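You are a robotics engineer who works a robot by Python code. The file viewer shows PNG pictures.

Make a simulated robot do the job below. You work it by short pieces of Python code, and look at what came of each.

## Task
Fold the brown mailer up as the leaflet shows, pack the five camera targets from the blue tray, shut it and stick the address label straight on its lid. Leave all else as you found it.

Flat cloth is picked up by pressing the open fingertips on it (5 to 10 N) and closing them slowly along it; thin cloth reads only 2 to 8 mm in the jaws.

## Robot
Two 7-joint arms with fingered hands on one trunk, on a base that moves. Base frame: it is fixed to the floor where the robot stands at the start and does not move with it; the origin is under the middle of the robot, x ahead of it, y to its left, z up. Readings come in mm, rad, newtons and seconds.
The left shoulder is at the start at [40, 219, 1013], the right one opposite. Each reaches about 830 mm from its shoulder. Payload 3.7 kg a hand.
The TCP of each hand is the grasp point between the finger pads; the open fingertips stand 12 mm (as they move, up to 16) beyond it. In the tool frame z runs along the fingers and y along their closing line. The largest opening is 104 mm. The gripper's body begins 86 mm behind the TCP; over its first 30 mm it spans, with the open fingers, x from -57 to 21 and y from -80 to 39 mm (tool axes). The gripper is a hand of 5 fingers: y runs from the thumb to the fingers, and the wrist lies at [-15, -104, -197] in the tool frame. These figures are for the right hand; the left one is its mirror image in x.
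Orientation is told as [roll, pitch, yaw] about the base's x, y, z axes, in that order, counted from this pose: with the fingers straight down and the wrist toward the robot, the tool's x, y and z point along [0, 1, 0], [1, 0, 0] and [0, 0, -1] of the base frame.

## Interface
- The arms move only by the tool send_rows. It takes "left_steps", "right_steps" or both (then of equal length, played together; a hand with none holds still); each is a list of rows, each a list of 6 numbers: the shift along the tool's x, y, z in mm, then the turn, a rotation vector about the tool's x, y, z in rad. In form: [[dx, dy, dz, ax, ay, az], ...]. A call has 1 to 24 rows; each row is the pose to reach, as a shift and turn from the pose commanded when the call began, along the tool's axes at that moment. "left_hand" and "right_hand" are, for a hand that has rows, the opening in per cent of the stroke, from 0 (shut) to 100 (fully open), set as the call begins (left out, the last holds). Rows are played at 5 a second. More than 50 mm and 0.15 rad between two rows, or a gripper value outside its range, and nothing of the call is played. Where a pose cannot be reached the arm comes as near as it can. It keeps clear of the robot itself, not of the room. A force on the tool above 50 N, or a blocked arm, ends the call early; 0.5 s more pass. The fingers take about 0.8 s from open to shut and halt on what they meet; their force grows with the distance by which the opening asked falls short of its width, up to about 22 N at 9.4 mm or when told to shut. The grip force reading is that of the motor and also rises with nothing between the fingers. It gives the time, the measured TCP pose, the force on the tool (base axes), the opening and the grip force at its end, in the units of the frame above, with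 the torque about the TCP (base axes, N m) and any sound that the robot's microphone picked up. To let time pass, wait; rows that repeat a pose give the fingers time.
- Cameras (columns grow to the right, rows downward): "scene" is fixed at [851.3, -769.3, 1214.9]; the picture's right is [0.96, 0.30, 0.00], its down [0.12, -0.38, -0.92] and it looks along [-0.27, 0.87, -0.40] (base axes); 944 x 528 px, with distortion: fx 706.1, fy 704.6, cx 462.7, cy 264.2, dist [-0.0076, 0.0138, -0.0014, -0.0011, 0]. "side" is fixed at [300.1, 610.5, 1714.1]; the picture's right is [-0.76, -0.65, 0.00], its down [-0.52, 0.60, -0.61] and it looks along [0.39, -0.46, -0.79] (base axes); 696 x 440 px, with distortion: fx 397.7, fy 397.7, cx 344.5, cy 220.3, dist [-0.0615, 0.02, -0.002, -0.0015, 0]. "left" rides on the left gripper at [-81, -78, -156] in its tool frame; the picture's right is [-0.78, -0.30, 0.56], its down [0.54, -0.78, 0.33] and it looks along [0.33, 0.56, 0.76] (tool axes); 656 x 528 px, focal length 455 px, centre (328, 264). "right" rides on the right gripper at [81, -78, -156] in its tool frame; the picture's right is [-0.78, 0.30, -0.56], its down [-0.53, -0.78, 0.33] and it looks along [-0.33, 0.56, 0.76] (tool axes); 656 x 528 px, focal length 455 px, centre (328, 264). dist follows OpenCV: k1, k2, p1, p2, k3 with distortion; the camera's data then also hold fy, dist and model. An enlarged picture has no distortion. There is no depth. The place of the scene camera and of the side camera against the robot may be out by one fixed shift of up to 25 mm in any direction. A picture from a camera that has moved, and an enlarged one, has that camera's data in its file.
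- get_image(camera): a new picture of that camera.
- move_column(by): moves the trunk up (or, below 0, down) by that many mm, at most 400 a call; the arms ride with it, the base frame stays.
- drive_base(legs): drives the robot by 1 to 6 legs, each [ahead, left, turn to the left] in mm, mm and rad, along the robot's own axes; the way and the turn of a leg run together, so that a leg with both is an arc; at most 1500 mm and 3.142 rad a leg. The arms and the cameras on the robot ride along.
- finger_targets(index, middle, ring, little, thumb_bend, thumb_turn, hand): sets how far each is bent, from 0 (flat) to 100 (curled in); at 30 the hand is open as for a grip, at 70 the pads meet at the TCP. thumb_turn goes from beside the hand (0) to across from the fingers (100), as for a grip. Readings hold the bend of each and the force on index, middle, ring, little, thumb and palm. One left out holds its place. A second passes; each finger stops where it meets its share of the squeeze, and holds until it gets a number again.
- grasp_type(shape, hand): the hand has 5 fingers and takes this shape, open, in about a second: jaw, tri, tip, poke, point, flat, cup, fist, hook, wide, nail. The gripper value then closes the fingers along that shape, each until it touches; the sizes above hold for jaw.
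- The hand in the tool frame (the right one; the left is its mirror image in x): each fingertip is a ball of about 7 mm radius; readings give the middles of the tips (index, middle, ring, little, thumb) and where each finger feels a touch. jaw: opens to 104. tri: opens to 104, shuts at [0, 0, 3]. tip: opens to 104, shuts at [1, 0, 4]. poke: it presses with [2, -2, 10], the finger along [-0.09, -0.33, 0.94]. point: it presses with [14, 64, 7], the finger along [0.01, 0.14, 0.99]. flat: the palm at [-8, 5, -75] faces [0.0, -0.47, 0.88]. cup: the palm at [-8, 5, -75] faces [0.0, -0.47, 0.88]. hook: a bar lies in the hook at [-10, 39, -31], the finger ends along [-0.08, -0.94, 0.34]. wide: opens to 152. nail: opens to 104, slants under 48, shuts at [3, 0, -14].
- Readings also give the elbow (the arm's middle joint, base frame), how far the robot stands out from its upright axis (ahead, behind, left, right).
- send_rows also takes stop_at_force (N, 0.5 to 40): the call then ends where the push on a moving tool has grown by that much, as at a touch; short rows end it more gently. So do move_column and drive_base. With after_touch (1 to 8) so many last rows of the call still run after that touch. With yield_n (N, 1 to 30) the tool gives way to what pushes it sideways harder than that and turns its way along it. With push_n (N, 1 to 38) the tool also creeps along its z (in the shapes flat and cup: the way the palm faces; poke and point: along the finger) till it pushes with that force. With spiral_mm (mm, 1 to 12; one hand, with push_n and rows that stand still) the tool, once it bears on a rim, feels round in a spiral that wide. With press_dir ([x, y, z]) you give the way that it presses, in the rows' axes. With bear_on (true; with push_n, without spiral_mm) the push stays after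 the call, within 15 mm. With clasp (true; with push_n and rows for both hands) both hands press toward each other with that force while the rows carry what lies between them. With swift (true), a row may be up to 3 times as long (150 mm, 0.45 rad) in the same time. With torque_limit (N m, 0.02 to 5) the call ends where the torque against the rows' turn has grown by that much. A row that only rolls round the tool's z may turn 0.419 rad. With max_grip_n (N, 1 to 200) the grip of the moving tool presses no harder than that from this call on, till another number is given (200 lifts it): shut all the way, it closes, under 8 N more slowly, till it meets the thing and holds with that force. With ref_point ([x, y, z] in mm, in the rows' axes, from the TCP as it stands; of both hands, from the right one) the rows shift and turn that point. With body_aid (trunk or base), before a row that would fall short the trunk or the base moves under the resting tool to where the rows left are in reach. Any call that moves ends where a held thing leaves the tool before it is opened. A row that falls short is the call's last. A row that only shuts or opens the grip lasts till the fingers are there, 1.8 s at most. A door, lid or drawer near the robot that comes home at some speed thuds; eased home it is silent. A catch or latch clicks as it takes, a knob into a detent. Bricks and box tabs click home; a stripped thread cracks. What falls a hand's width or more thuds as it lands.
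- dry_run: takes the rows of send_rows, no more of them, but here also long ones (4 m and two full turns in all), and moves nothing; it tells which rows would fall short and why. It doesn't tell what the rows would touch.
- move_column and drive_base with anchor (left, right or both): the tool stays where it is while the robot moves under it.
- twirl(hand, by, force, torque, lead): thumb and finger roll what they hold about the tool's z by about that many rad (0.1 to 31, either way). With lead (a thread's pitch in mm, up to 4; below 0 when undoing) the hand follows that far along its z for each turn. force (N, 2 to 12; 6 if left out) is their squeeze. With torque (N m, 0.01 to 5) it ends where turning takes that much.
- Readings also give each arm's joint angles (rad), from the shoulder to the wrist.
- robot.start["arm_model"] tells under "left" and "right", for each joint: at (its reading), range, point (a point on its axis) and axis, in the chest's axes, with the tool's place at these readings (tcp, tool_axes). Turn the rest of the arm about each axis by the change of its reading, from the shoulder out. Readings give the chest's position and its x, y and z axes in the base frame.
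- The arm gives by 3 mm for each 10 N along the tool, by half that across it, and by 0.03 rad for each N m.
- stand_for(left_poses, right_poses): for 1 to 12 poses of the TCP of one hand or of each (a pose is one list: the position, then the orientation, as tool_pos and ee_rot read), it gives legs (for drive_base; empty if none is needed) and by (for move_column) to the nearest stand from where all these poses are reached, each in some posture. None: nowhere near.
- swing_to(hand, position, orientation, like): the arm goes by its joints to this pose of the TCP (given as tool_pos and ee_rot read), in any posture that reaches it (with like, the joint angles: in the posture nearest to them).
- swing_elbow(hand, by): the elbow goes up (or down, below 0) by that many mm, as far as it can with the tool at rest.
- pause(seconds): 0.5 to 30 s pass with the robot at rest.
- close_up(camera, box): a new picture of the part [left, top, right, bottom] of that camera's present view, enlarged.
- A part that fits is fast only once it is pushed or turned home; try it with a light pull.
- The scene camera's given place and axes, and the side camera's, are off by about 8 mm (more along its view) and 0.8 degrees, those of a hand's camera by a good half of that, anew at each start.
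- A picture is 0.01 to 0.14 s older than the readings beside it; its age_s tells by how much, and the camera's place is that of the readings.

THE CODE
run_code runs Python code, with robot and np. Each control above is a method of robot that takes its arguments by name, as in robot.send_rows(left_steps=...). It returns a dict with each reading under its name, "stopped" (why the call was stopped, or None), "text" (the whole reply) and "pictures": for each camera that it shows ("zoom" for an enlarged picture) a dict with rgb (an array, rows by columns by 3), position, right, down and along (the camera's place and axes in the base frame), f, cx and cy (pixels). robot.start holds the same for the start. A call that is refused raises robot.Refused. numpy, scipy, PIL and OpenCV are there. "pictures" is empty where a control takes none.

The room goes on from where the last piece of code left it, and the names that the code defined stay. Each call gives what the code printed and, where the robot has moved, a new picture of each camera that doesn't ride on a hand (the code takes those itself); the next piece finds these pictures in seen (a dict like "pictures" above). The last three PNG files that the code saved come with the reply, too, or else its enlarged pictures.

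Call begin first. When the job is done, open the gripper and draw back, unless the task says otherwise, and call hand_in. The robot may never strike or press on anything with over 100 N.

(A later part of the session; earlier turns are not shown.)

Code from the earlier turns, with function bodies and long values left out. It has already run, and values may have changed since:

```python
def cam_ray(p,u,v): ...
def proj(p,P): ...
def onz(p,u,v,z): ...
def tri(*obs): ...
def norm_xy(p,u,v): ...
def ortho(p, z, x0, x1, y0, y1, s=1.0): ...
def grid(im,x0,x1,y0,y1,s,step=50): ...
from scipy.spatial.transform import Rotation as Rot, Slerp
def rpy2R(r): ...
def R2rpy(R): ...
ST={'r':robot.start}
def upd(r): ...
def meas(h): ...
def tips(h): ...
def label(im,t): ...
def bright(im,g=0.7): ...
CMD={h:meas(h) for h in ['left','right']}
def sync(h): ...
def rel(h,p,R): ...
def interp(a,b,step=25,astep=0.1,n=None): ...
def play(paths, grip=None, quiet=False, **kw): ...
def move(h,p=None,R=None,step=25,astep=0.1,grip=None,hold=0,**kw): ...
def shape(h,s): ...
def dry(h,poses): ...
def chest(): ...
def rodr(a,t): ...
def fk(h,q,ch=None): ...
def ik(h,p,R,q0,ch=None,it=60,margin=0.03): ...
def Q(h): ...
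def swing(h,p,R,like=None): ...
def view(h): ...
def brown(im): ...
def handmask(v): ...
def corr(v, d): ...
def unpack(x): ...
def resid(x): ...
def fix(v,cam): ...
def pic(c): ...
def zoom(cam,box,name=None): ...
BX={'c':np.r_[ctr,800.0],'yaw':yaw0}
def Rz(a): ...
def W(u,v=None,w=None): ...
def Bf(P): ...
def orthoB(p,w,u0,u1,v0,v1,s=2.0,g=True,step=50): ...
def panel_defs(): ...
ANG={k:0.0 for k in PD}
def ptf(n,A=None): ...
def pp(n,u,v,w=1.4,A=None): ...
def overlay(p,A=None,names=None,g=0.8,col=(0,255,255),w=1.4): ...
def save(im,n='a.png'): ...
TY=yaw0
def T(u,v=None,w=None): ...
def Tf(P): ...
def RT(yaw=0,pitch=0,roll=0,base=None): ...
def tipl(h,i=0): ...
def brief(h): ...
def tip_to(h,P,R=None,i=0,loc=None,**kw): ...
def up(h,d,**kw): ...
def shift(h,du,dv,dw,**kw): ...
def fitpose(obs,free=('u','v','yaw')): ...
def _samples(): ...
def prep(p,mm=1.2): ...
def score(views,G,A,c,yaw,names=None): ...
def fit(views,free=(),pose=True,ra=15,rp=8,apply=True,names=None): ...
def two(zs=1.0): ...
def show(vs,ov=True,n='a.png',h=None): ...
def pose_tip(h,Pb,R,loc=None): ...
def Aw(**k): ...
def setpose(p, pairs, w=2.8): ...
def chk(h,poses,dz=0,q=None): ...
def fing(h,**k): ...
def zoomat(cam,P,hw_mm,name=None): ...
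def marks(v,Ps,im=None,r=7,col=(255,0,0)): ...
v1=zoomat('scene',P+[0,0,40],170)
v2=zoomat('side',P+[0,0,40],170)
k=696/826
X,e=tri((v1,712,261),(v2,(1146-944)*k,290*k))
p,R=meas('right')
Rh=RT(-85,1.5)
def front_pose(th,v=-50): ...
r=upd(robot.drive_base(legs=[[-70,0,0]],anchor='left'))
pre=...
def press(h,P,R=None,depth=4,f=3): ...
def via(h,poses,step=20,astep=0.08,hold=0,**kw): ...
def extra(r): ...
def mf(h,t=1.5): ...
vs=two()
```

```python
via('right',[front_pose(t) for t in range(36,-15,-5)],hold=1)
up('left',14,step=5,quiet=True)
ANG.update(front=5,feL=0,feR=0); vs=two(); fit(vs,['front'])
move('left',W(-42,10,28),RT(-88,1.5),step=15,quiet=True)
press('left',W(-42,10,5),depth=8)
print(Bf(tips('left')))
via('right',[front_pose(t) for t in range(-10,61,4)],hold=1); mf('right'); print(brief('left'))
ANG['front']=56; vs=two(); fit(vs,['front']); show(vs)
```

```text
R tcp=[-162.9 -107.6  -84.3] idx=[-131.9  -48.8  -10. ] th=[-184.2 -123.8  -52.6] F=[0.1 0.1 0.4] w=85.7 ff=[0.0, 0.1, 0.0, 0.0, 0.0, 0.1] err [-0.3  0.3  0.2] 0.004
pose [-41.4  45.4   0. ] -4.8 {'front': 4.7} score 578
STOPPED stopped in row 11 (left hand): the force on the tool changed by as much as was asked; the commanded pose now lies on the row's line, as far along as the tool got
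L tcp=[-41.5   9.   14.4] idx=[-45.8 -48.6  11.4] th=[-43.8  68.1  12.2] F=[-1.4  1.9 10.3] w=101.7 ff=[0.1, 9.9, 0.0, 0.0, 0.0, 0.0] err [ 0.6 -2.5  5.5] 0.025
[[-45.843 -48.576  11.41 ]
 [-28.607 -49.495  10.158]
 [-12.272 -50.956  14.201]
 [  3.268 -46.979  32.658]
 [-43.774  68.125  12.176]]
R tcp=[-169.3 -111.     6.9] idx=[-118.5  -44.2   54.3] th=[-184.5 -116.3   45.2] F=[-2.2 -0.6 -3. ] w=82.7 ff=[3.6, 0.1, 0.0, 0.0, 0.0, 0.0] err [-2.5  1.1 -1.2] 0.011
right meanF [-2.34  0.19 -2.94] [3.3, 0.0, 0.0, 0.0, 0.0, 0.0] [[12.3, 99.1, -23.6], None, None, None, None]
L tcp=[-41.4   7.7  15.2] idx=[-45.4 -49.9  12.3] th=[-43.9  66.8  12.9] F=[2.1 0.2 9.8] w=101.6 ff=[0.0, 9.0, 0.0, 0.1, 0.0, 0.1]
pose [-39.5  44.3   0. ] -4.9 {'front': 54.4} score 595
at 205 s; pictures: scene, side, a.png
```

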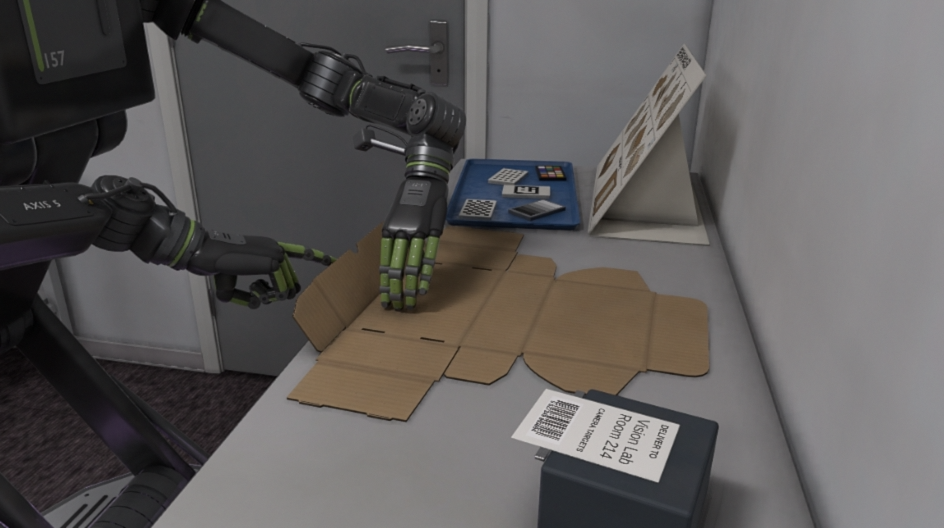

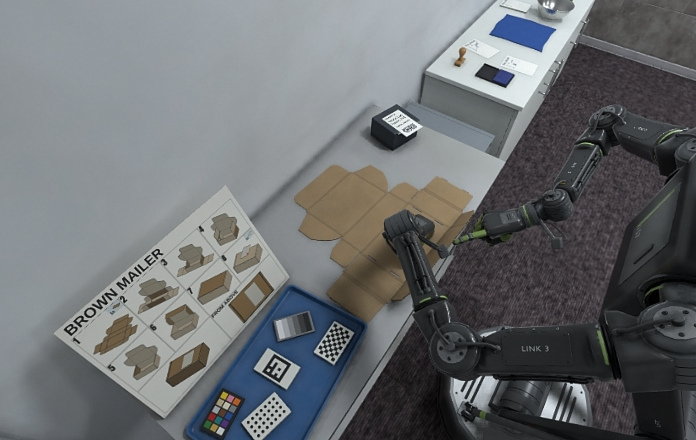

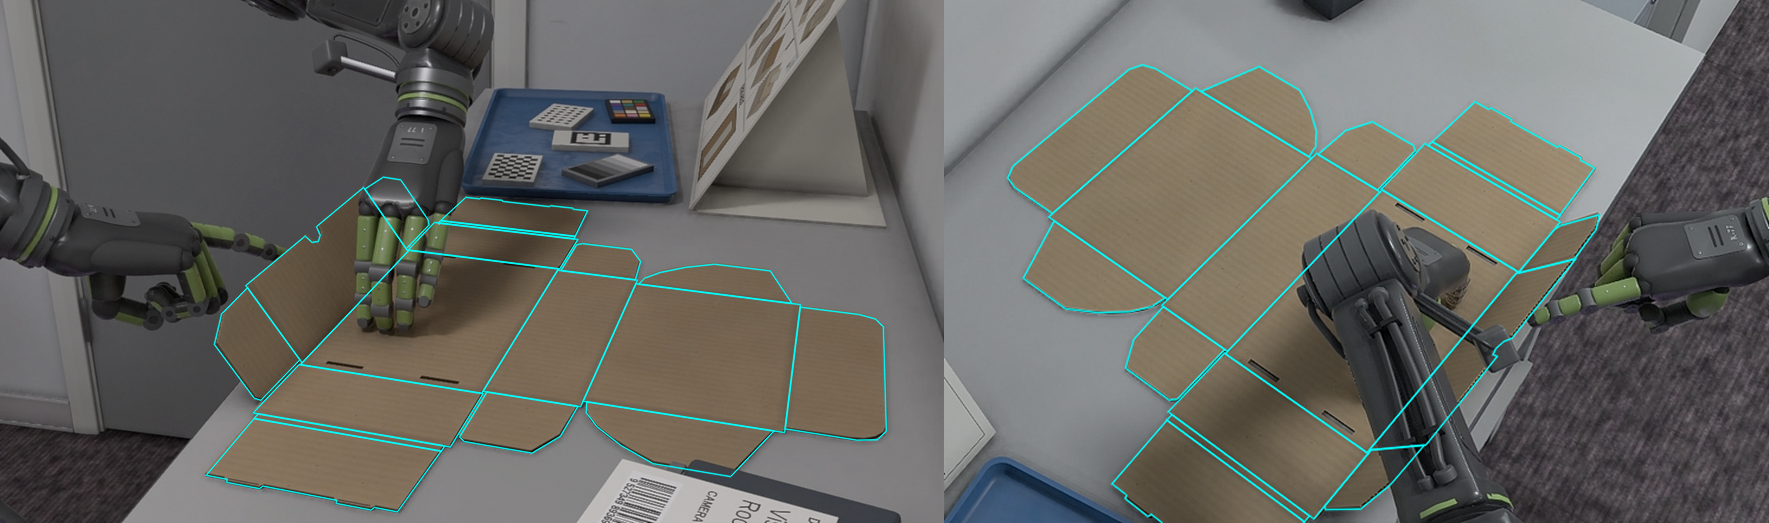

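```python
def front_pose(th,v=-45,r=52):
    f=np.clip((th-10)/80,0,1)
    return pose_tip('right',pp('front',-71.5-r,v,-7.5,Aw(front=th)),RT(50-20*f,-35+30*f))
via('right',[front_pose(t) for t in range(60,96,4)],hold=1); mf('right'); print(brief('left'))
ANG['front']=86; vs=two(); fit(vs,['front']); show(vs)
via('right',[front_pose(t) for t in range(90,39,-5)],hold=1); mf('right')
ANG['front']=62; vs=two(); fit(vs,['front'],ra=25); show(vs,n='b.png')
```

```text
R tcp=[-153.8  -98.5   32.6] idx=[-83.4 -37.5  62.9] th=[-162.7  -97.    73.2] F=[-3.2  0.2 -1.7] w=84.2 ff=[3.7, 0.0, 0.0, 0.1, 0.0, 0.0] err [-2.7 -0.1 -0.2] 0.009
right meanF [-3.37  0.37 -1.  ] [3.2, 0.1, 0.0, 0.0, 0.1, 0.1] [[13.9, 102.2, -21.5], None, None, None, None]
L tcp=[-43.4   8.9  14.9] idx=[-47.3 -48.7  11.9] th=[-46.1  68.1  12.6] F=[ 1.9 -0.2  8.2] w=102.0 ff=[0.1, 8.4, 0.0, 0.0, 0.1, 0.0]
pose [-38.5  44.7   0. ] -5.3 {'front': 89.2} score 574
R tcp=[-168.6 -102.8  -21.1] idx=[-123.2  -36.2   45.2] th=[-187.  -111.7   15. ] F=[1.  0.6 0.4] w=87.9 ff=[0.1, 0.1, 0.1, 0.0, 0.0, 0.0] err [-0.7  2.3 -0.6] 0.005
right meanF [ 0.24 -0.05 -0.03] [0.0, 0.0, 0.0, 0.0, 0.0, 0.0] None
pose [-38.4  44.7   0. ] -5.3 {'front': 58.1} score 599
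at 213 s; pictures: scene, side, a.png, b.png
```

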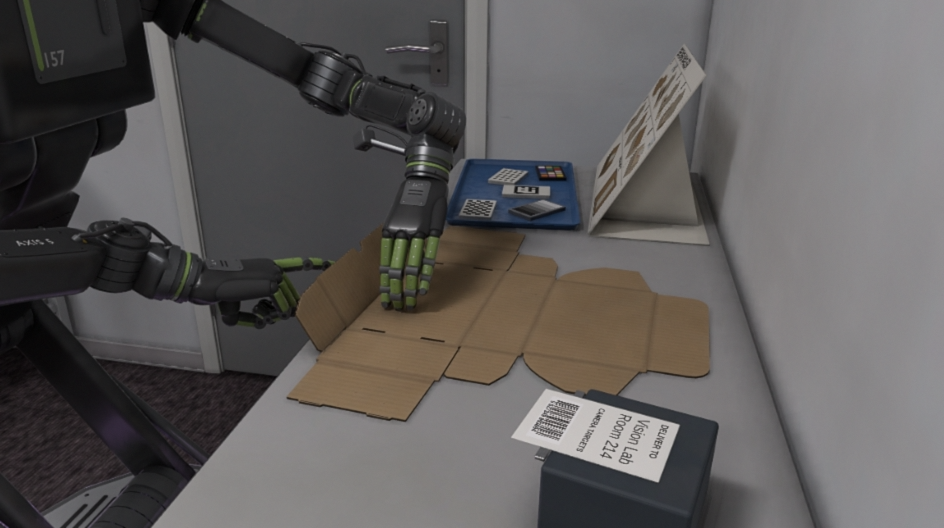

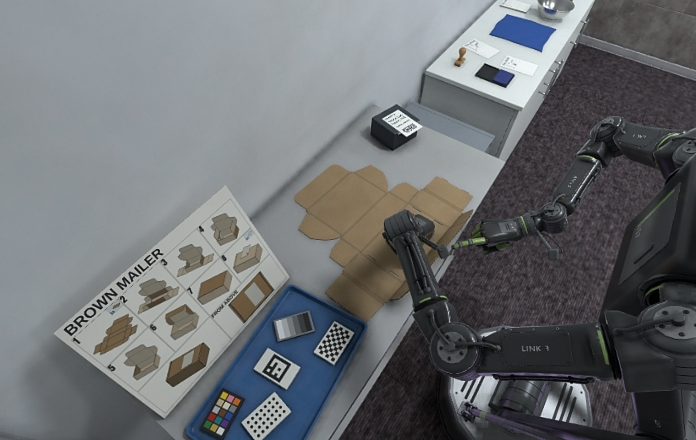

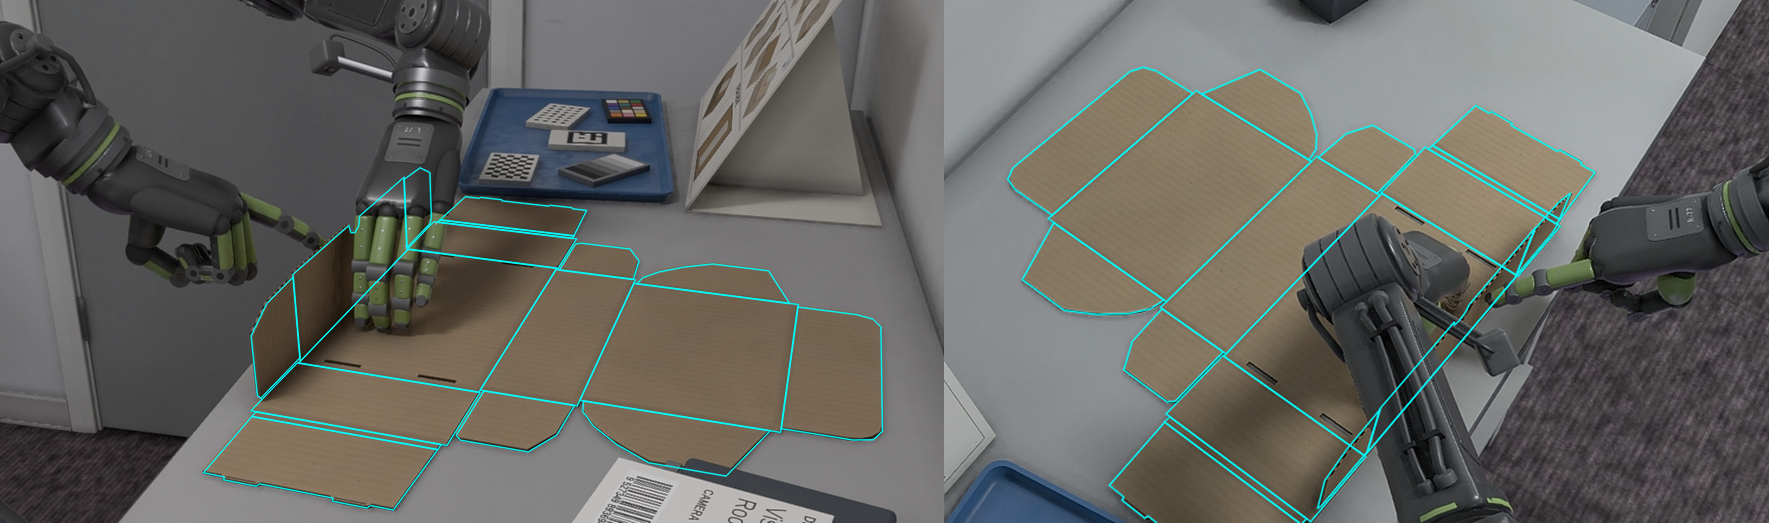

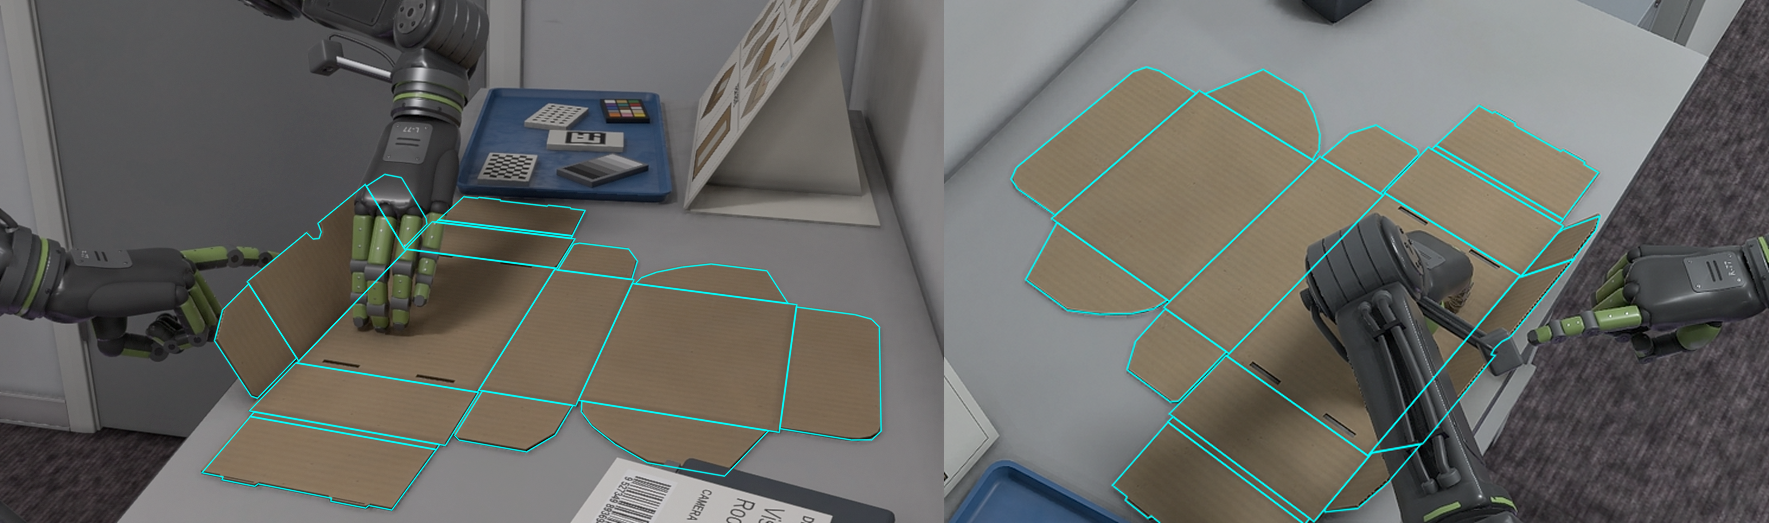

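```python
r=fing('right',index=0); r=upd(robot.pause(seconds=10)); print(r['right_bend'],r['right_fingertips'][0])
vs=two(); fit(vs,['front'],ra=6)
up('left',18,step=6,quiet=True)
move('left',W(3,10,28),RT(-88,1.5),step=15,quiet=True)
press('left',W(3,10,5),depth=8)
IDX={'right':np.array([11,97,-19.]),'left':np.array([-11,97,-19.])}
via('right',[front_pose(t,r=50) for t in range(45,121,5)],hold=1); mf('right'); print(brief('left'))
ANG['front']=114; vs=two(); fit(vs,['front']); show(vs)
```

```text
[0.0, 93.0, 95.0, 96.0, 100.0, 100.0] [12.2, 96.0, -24.3]
pose [-38.5  44.7   0. ] -5.3 {'front': 58.2} score 599
STOPPED stopped in row 11 (left hand): the force on the tool changed by as much as was asked; the commanded pose now lies on the row's line, as far along as the tool got
L tcp=[ 3.5  7.2 15.2] idx=[ -0.8 -50.4  12.3] th=[ 1.2 66.3 12.9] F=[-2.2  2.  10.1] w=101.0 ff=[0.1, 10.3, 0.0, 0.0, 0.0, 0.0] err [ 0.8 -0.7  7.1] 0.02
R tcp=[-136.   -98.    24.4] idx=[-65.8 -38.9  56. ] th=[-145.1  -96.5   64.9] F=[-3.5  0.6  0.7] w=84.1 ff=[3.7, 0.0, 0.0, 0.0, 0.0, 0.1] err [-5.1  3.9  2.6] 0.013
right meanF [-3.16  0.28  0.77] [4.4, 0.1, 0.0, 0.0, 0.2, 0.0] [[4.9, 107.4, -28.3], None, None, None, None]
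L tcp=[ 5.4  5.9 14.6] idx=[  1.6 -51.7  11.8] th=[ 2.6 65.  12.2] F=[ 3.1 -0.5  9.1] w=101.7 ff=[0.1, 9.3, 0.0, 0.1, 0.1, 0.1]
pose [-37.1  42.7   0. ] -5.1 {'front': 110.9} score 574
at 236 s; pictures: scene, side, a.png
```

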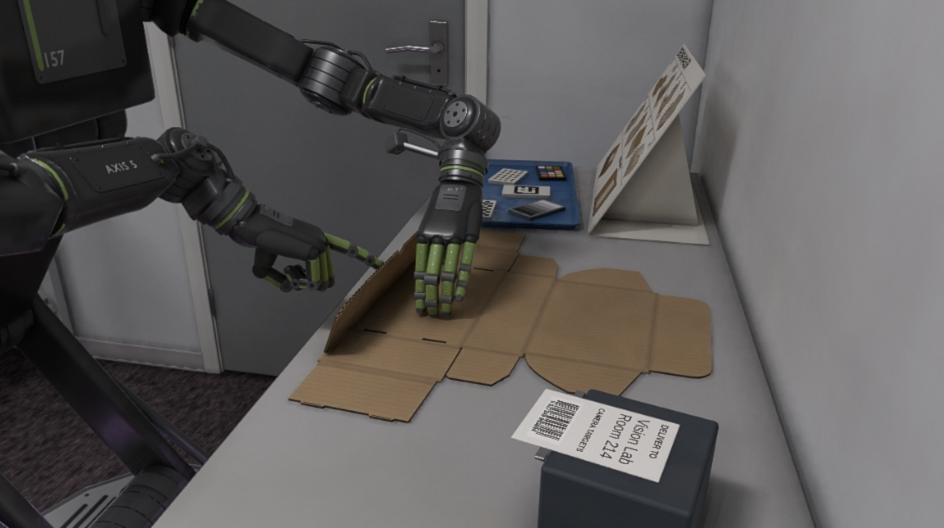

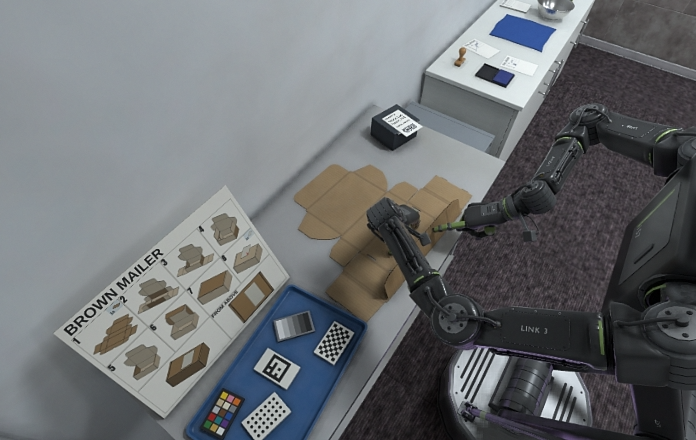

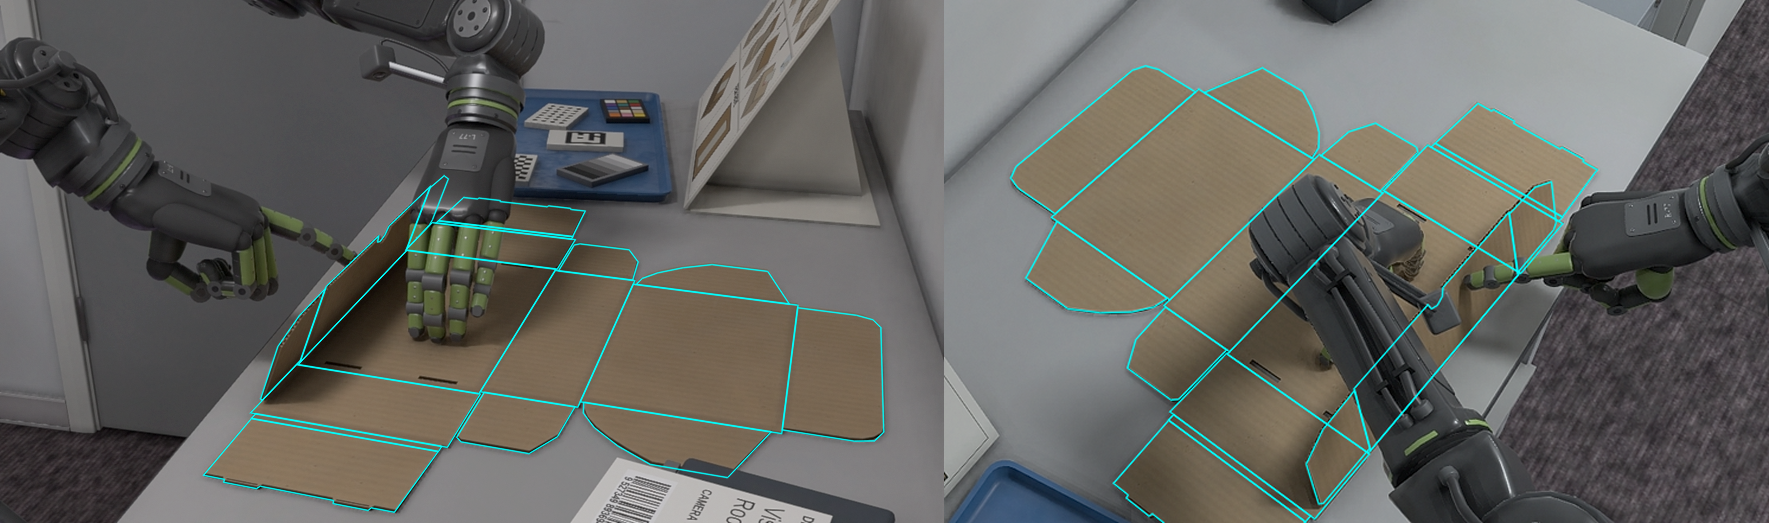

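```python
via('right',[front_pose(t,r=50) for t in range(122,128,2)],hold=1)
ANG['front']=118; vs=two(); fit(vs,['front'],ra=8)
via('right',[front_pose(t,r=50) for t in range(125,64,-5)],hold=1)
ANG['front']=87; vs=two(); fit(vs,['front'],ra=12); show(vs)
```

```text
R tcp=[-130.  -100.    18.3] idx=[-51.1 -42.4  57.2] th=[-139.1  -98.3   58.8] F=[-3.1  1.6  1.1] w=88.2 ff=[3.2, 0.1, 0.0, 0.1, 0.0, 0.0] err [-4.   1.9 -1.4] 0.01
pose [-37.1  42.9   0. ] -5.1 {'front': 118.0} score 571
R tcp=[-166.9 -104.5   -0.7] idx=[-103.9  -43.4   46.8] th=[-181.4 -107.7   38.1] F=[0.3 0.1 0.1] w=85.9 ff=[0.1, 0.1, 0.0, 0.0, 0.0, 0.0] err [-0.8  2.2 -1.2] 0.008
pose [-37.  43.   0.] -4.9 {'front': 78.0} score 567
at 240 s; pictures: scene, side, a.png
```

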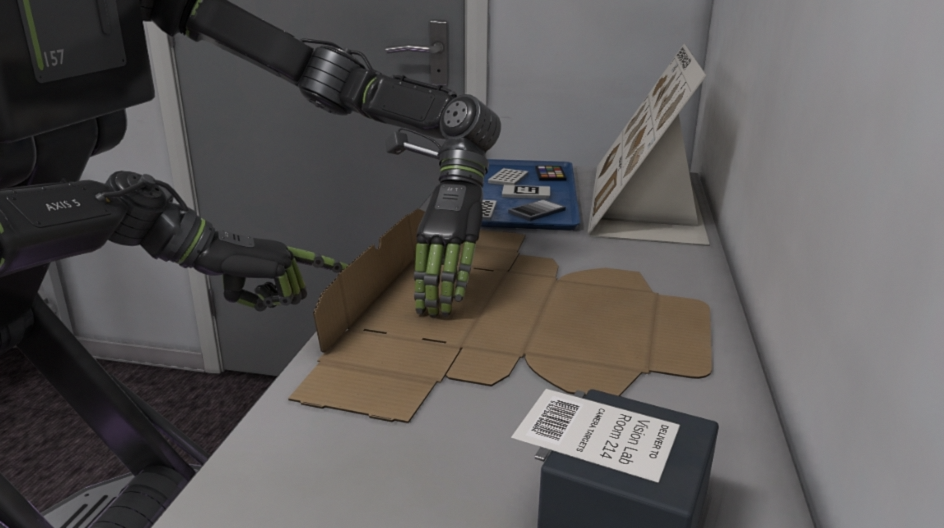

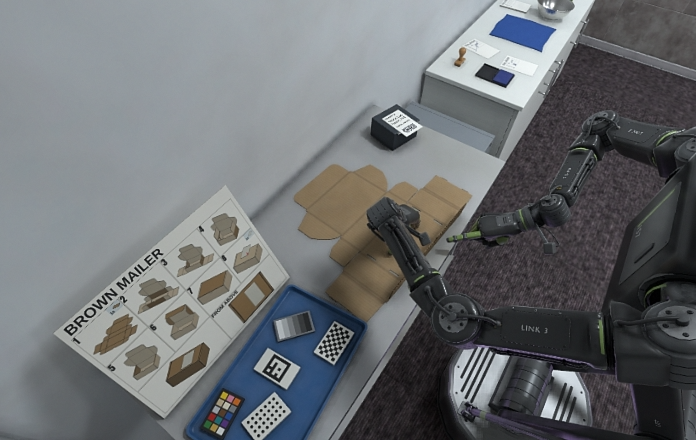

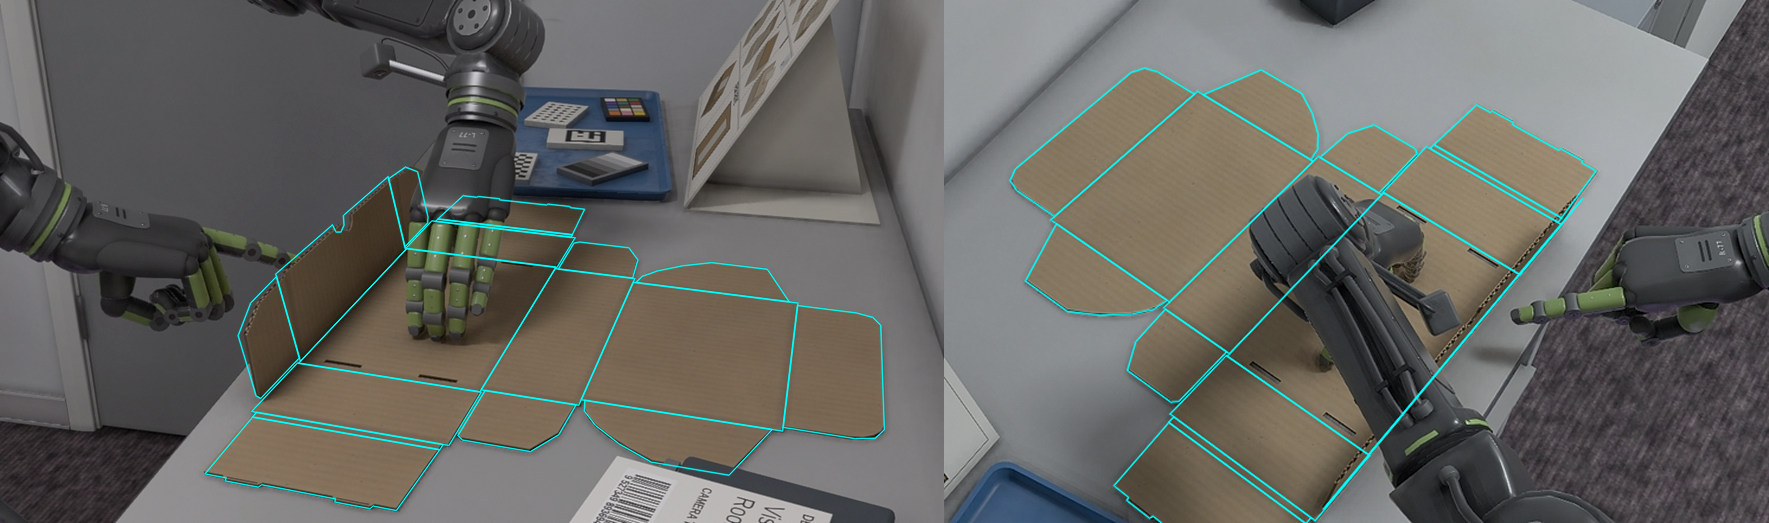

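```python
via('right',[front_pose(t,r=50) for t in range(70,139,4)],hold=1)
ANG['front']=129; vs=two(0.75); fit(vs,['front'],ra=8,rp=4); v_a=vs[0]
via('right',[front_pose(t,r=50) for t in range(135,69,-5)],hold=1)
ANG['front']=87; vs=two(0.75); fit(vs,['front'],ra=8,rp=4); 
z=zoomat('scene',W(-71,-100,35),110); show([v_a],n='a.png'); show([z,vs[1]],n='b.png')
```

```text
R tcp=[-119.5  -99.5   15.4] idx=[-47.2 -37.5  49.9] th=[-128.6  -98.3   55.9] F=[-3.  2.  1.] w=86.0 ff=[3.6, 0.0, 0.0, 0.1, 0.0, 0.0] err [-2.5  2.4  1.3] 0.014
pose [-36.8  42.7   0. ] -5.0 {'front': 129.6} score 471
R tcp=[-166.1 -103.9    6. ] idx=[-100.7  -43.6   51.2] th=[-179.4 -105.9   45.3] F=[ 0.4  0.1 -0.2] w=85.7 ff=[0.0, 0.1, 0.1, 0.1, 0.0, 0.0] err [-1.2  2.1  0.2] 0.004
pose [-36.8  42.6   0. ] -5.0 {'front': 92.6} score 495
at 248 s; pictures: scene, side, a.png, b.png
```

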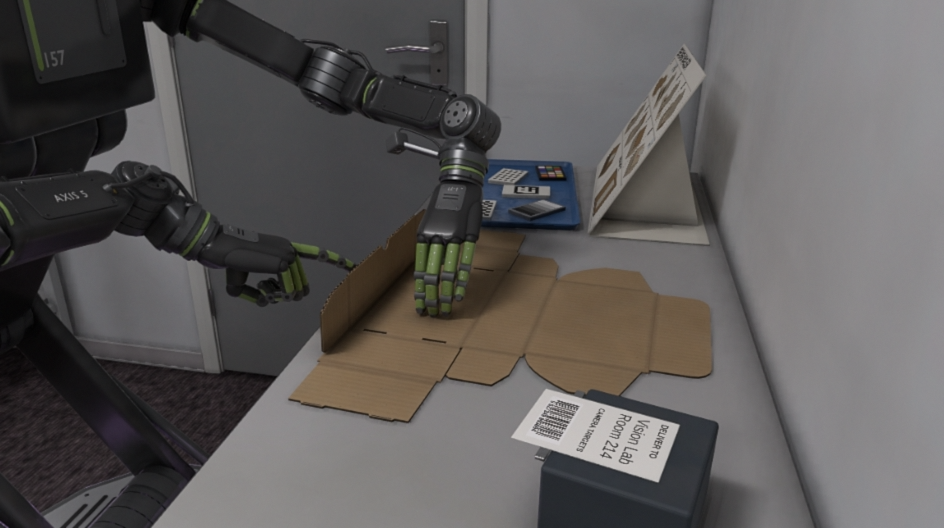

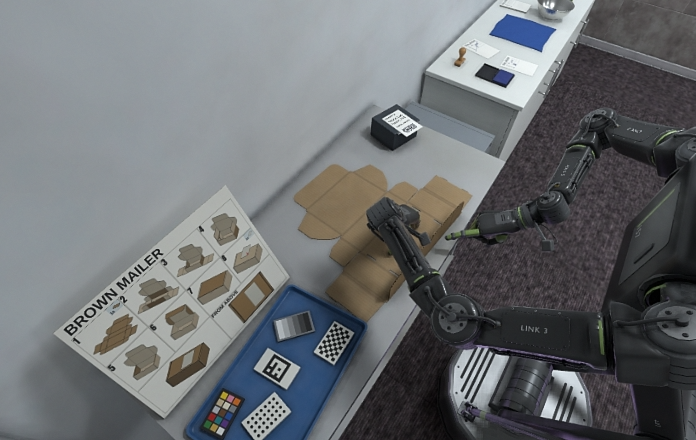

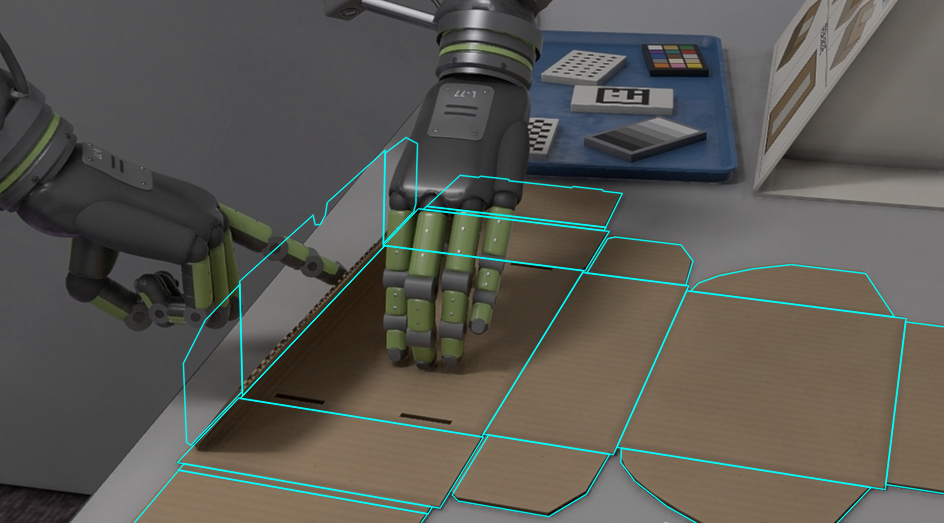

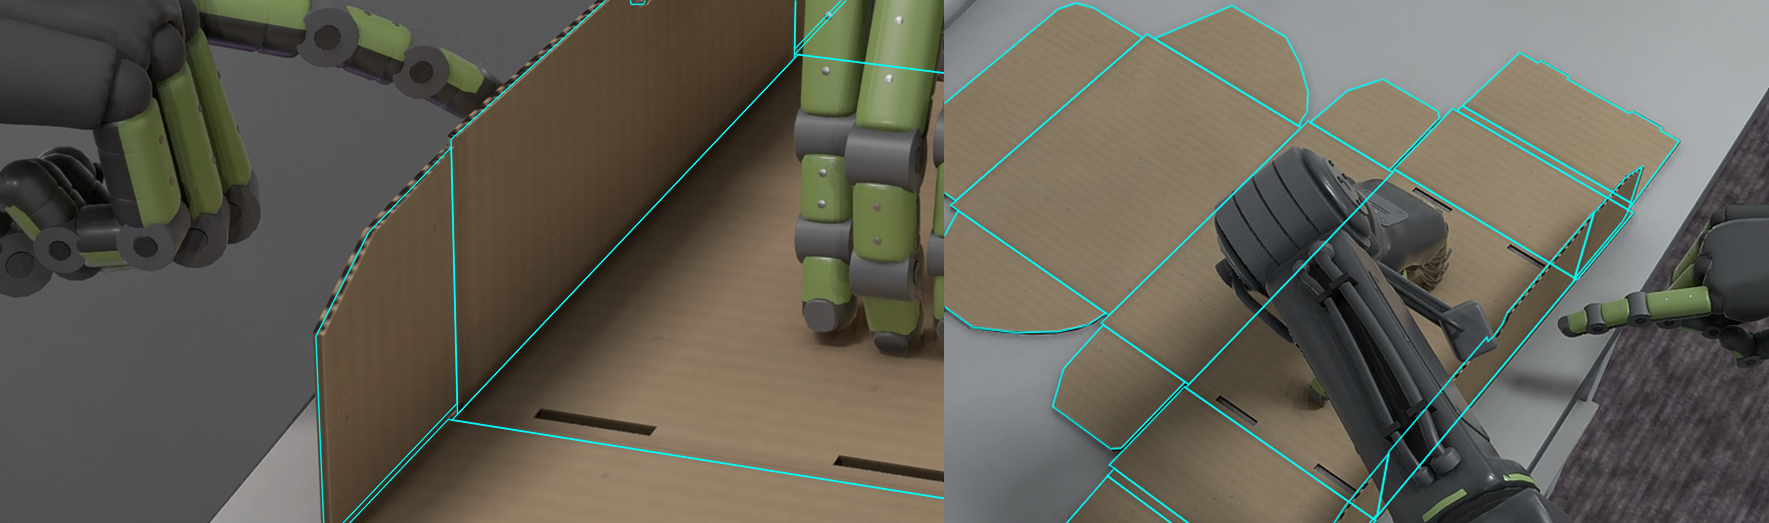

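```python
via('right',[pose_tip('right',(-130,-140,90),RT(40,-15)),pose_tip('right',(-60,-300,130),RT(40,-10))],step=25)
up('left',120,step=20,quiet=True)
shape('left','tri')
Rg=RT(0,2)
move('left',W(-69.5,45,120),Rg,grip=45,hold=1)
print(ST['r']['left_fingertips'])
move('left',W(-69.5,45,48),Rg,step=10,hold=1)
r=move('left',grip=0,hold=5,max_grip_n=14); print(r['left_grasp_force'],r['left_fingertips'])
vs=two(); fit(vs,['front'],ra=8,rp=4); show(vs)
```

```text
R tcp=[-125.  -365.9   92.5] idx=[ -63.2 -298.   132. ] th=[-136.8 -368.   132.3] F=[0.4 0.5 0.1] w=85.7 ff=[0.1, 0.0, 0.1, 0.0, 0.0, 0.1] err [-1.5  1.8 -1.9] 0.005
L tcp=[-68.7  44.  119.5] idx=[-37.3  36.3 113.6] th=[-99.8  44.8 117.5] F=[ 0.1 -0.3  0.2] w=46.4 ff=[0.0, 0.0, 0.0, 0.0, 0.0, 0.0] err [ 0.8 -1.  -0.5] 0.01
[[-7.7, 31.6, 4.8], [8.4, 31.2, 3.9], [24.5, -6.7, -54.2], [36.9, -8.5, -62.1], [0.7, -31.0, 3.0]]
L tcp=[-68.5  45.3  46.3] idx=[-37.1  37.5  40.4] th=[-99.6  46.1  44.3] F=[0.1 0.4 0.4] w=46.4 ff=[0.0, 0.0, 0.1, 0.0, 0.0, 0.0] err [ 1.   0.3 -1.7] 0.01
L tcp=[-68.5  45.5  46.4] idx=[-63.7  37.   43.6] th=[-77.4  45.8  44.3] F=[-0.5  0.6 -0.5] w=0.0 ff=[3.7, 8.6, 0.0, 0.0, 12.2, 0.0] err [ 1.   0.5 -1.6] 0.009
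14.3 [[-8.5, 4.9, 2.6], [7.2, 4.2, 3.7], [24.5, -6.1, -64.3], [35.8, -6.8, -68.6], [0.3, -8.8, 2.4]]
pose [-37.  43.   0.] -4.8 {'front': 92.0} score 586
at 264 s; pictures: scene, side, a.png
```

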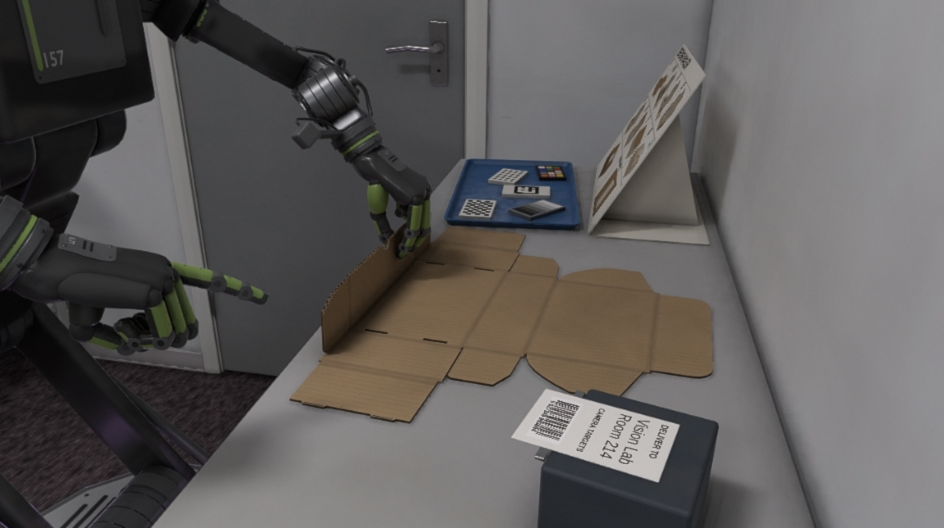

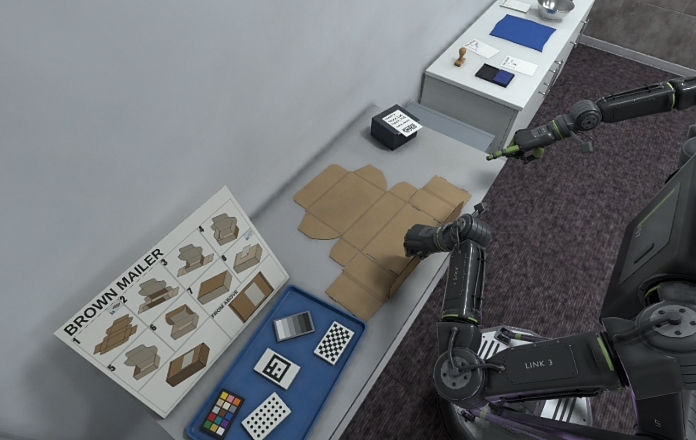

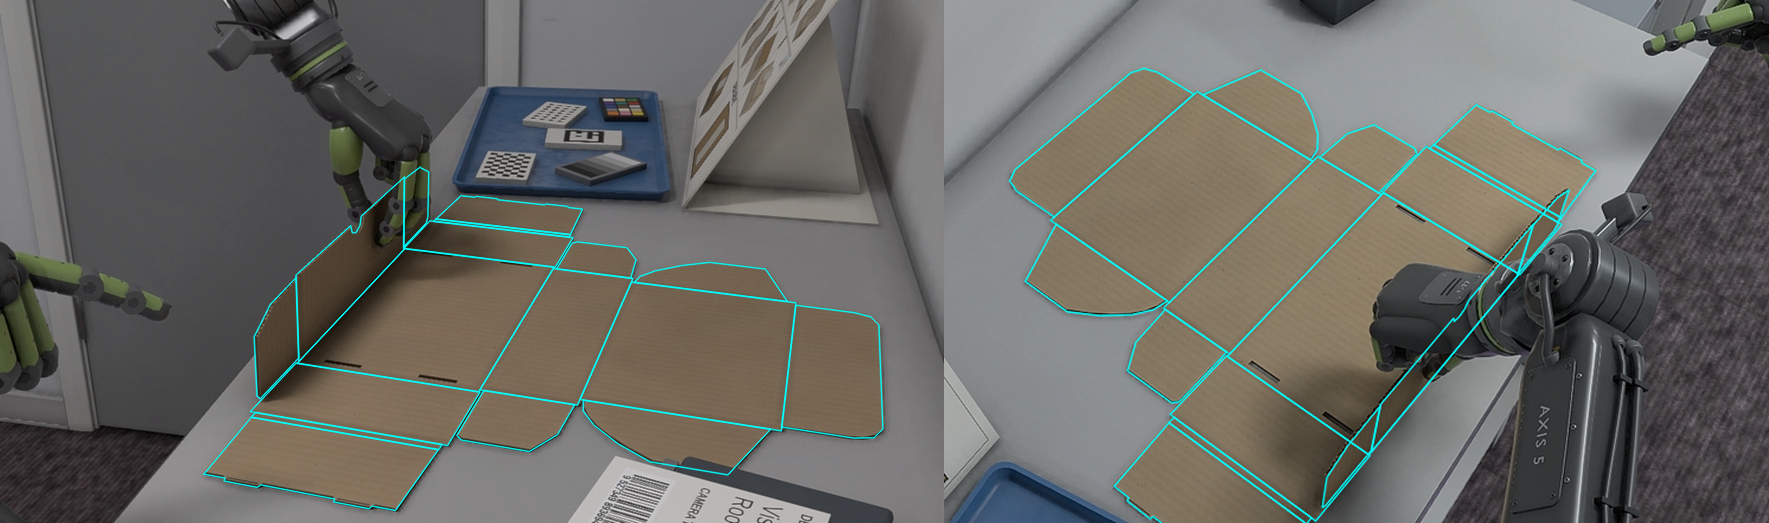

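```python
def carry(h,c,yaw,step=8,astep=0.02,**kw):
    p,R=CMD[h]; pl=Bf(p); Rl=Rz(BX['yaw']).T@R
    BX['c']=np.array(c,float); BX['yaw']=yaw
    return move(h,W(pl),Rz(yaw)@Rl,step=step,astep=astep,hold=1,**kw)
carry('left',T(-85,-8,0),TY)
vs=two(); fit(vs,['front'],ra=8,rp=10)
carry('left',T(-126,-8,0),TY)
vs=two(); fit(vs,['front'],ra=8,rp=10); show(vs); print(Q('left'))
```

```text
L tcp=[-69.5  46.8  46.2] idx=[-63.8  38.8  42.2] th=[-76.8  45.6  44.3] F=[-0.1  0.1  0.5] w=0.0 ff=[5.9, 8.1, 0.1, 0.0, 13.9, 0.0] err [-0.6  1.8 -1.8] 0.009
pose [-77.7   6.9   0. ] 8.8 {'front': 89.3} score 602
L tcp=[-70.9  42.5  46.5] idx=[-65.   33.1  42.3] th=[-78.2  42.5  44.6] F=[ 0.4 -0.9  0.3] w=0.0 ff=[7.5, 5.4, 0.0, 0.0, 12.8, 0.0] err [-0.   1.2 -1.5] 0.01
pose [-122.2   -4.7    0. ] 3.8 {'front': 87.3} score 597
[ 0.81   0.428 -1.318  2.135  0.323 -1.677  1.257]
at 268 s; pictures: scene, side, a.png
```

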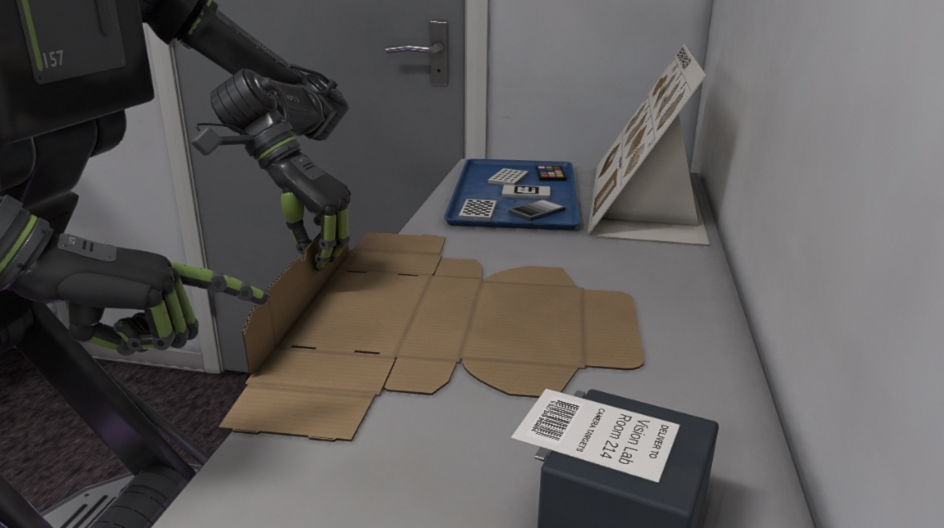

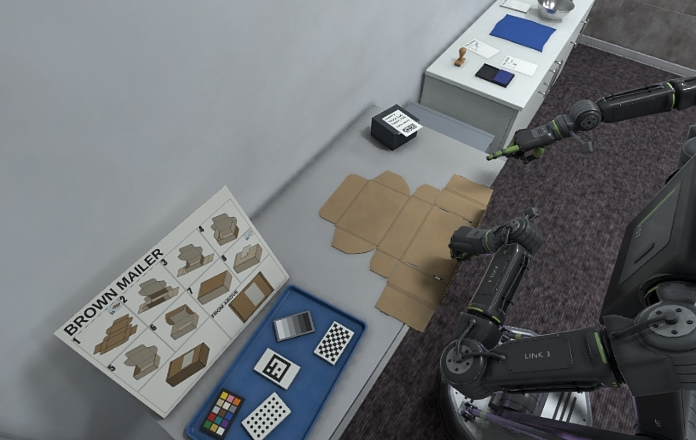

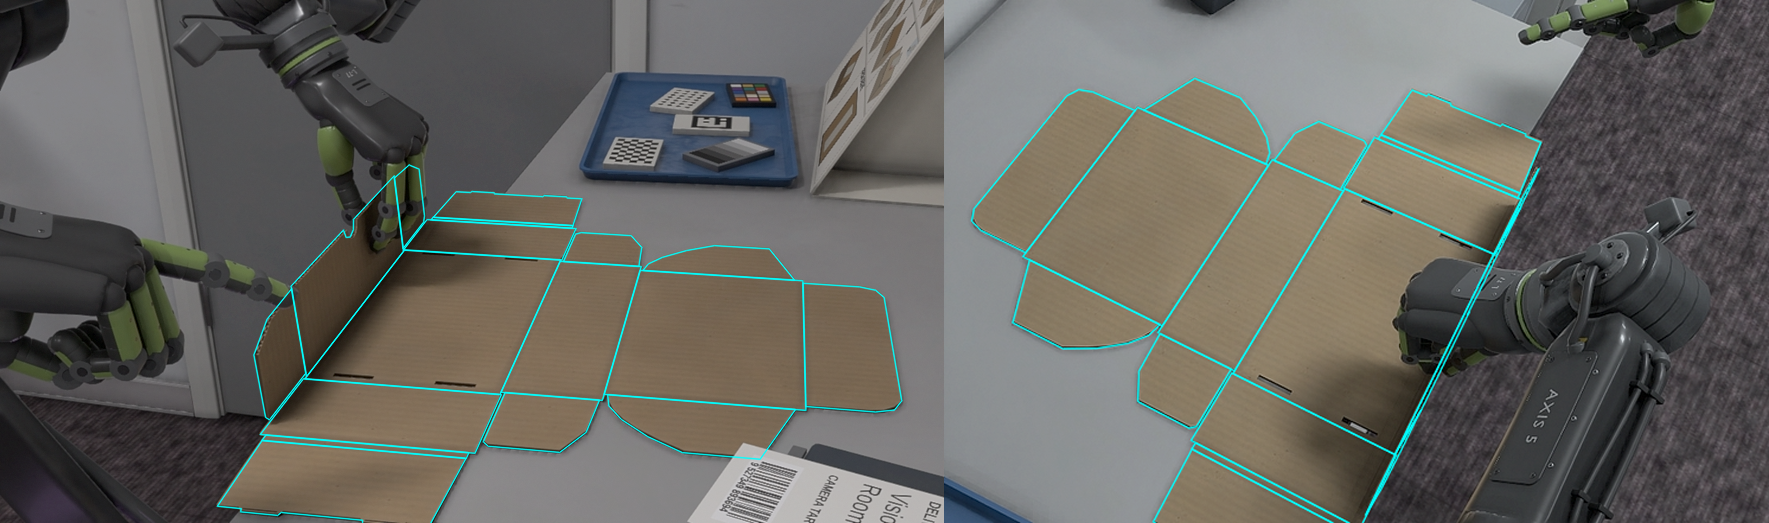

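```python
carry('left',T(-127,-5,0),TY-np.radians(3))
vs=two(); fit(vs,['front'],ra=8,rp=10)
P_l0=CMD['left']
def rock(P,a):
    Rr=Rot.from_rotvec(Rz(TY)@[0,-np.radians(a),0]).as_matrix(); e=T(-157,0,0)
    return (Rr@(P[0]-e)+e,Rr@P[1])
print(dry('left',[rock(P_l0,10),rock(P_l0,22)]))
via('left',[rock(P_l0,a) for a in range(2,21,2)],hold=2)
vs=two(); show(vs,ov=False)
```

```text
L tcp=[-72.   44.3  46.8] idx=[-66.8  34.6  42.5] th=[-80.4  46.1  44.2] F=[0.4 0.7 0.9] w=0.0 ff=[7.7, 5.4, 0.0, 0.1, 13.2, 0.0] err [-0.   1.5 -1.2] 0.01
pose [-126.    -1.9    0. ] -1.2 {'front': 88.0} score 594
every row is in reach
left fingertips at the last pose, as now bent (base frame): [[402.0, -23.0, 825.0], [401.0, -5.0, 827.0], [374.0, 8.0, 890.0], [373.0, 20.0, 897.0], [389.0, -12.0, 822.0]]
L tcp=[-85.8  42.4  29.6] idx=[-80.5  31.9  27. ] th=[-92.4  45.   24.4] F=[-0.3 -0.3  1.3] w=0.5 ff=[7.1, 6.6, 0.1, 0.1, 13.5, 0.0] err [-0.2  0.8 -1.9] 0.005
at 273 s; pictures: scene, side, a.png
```

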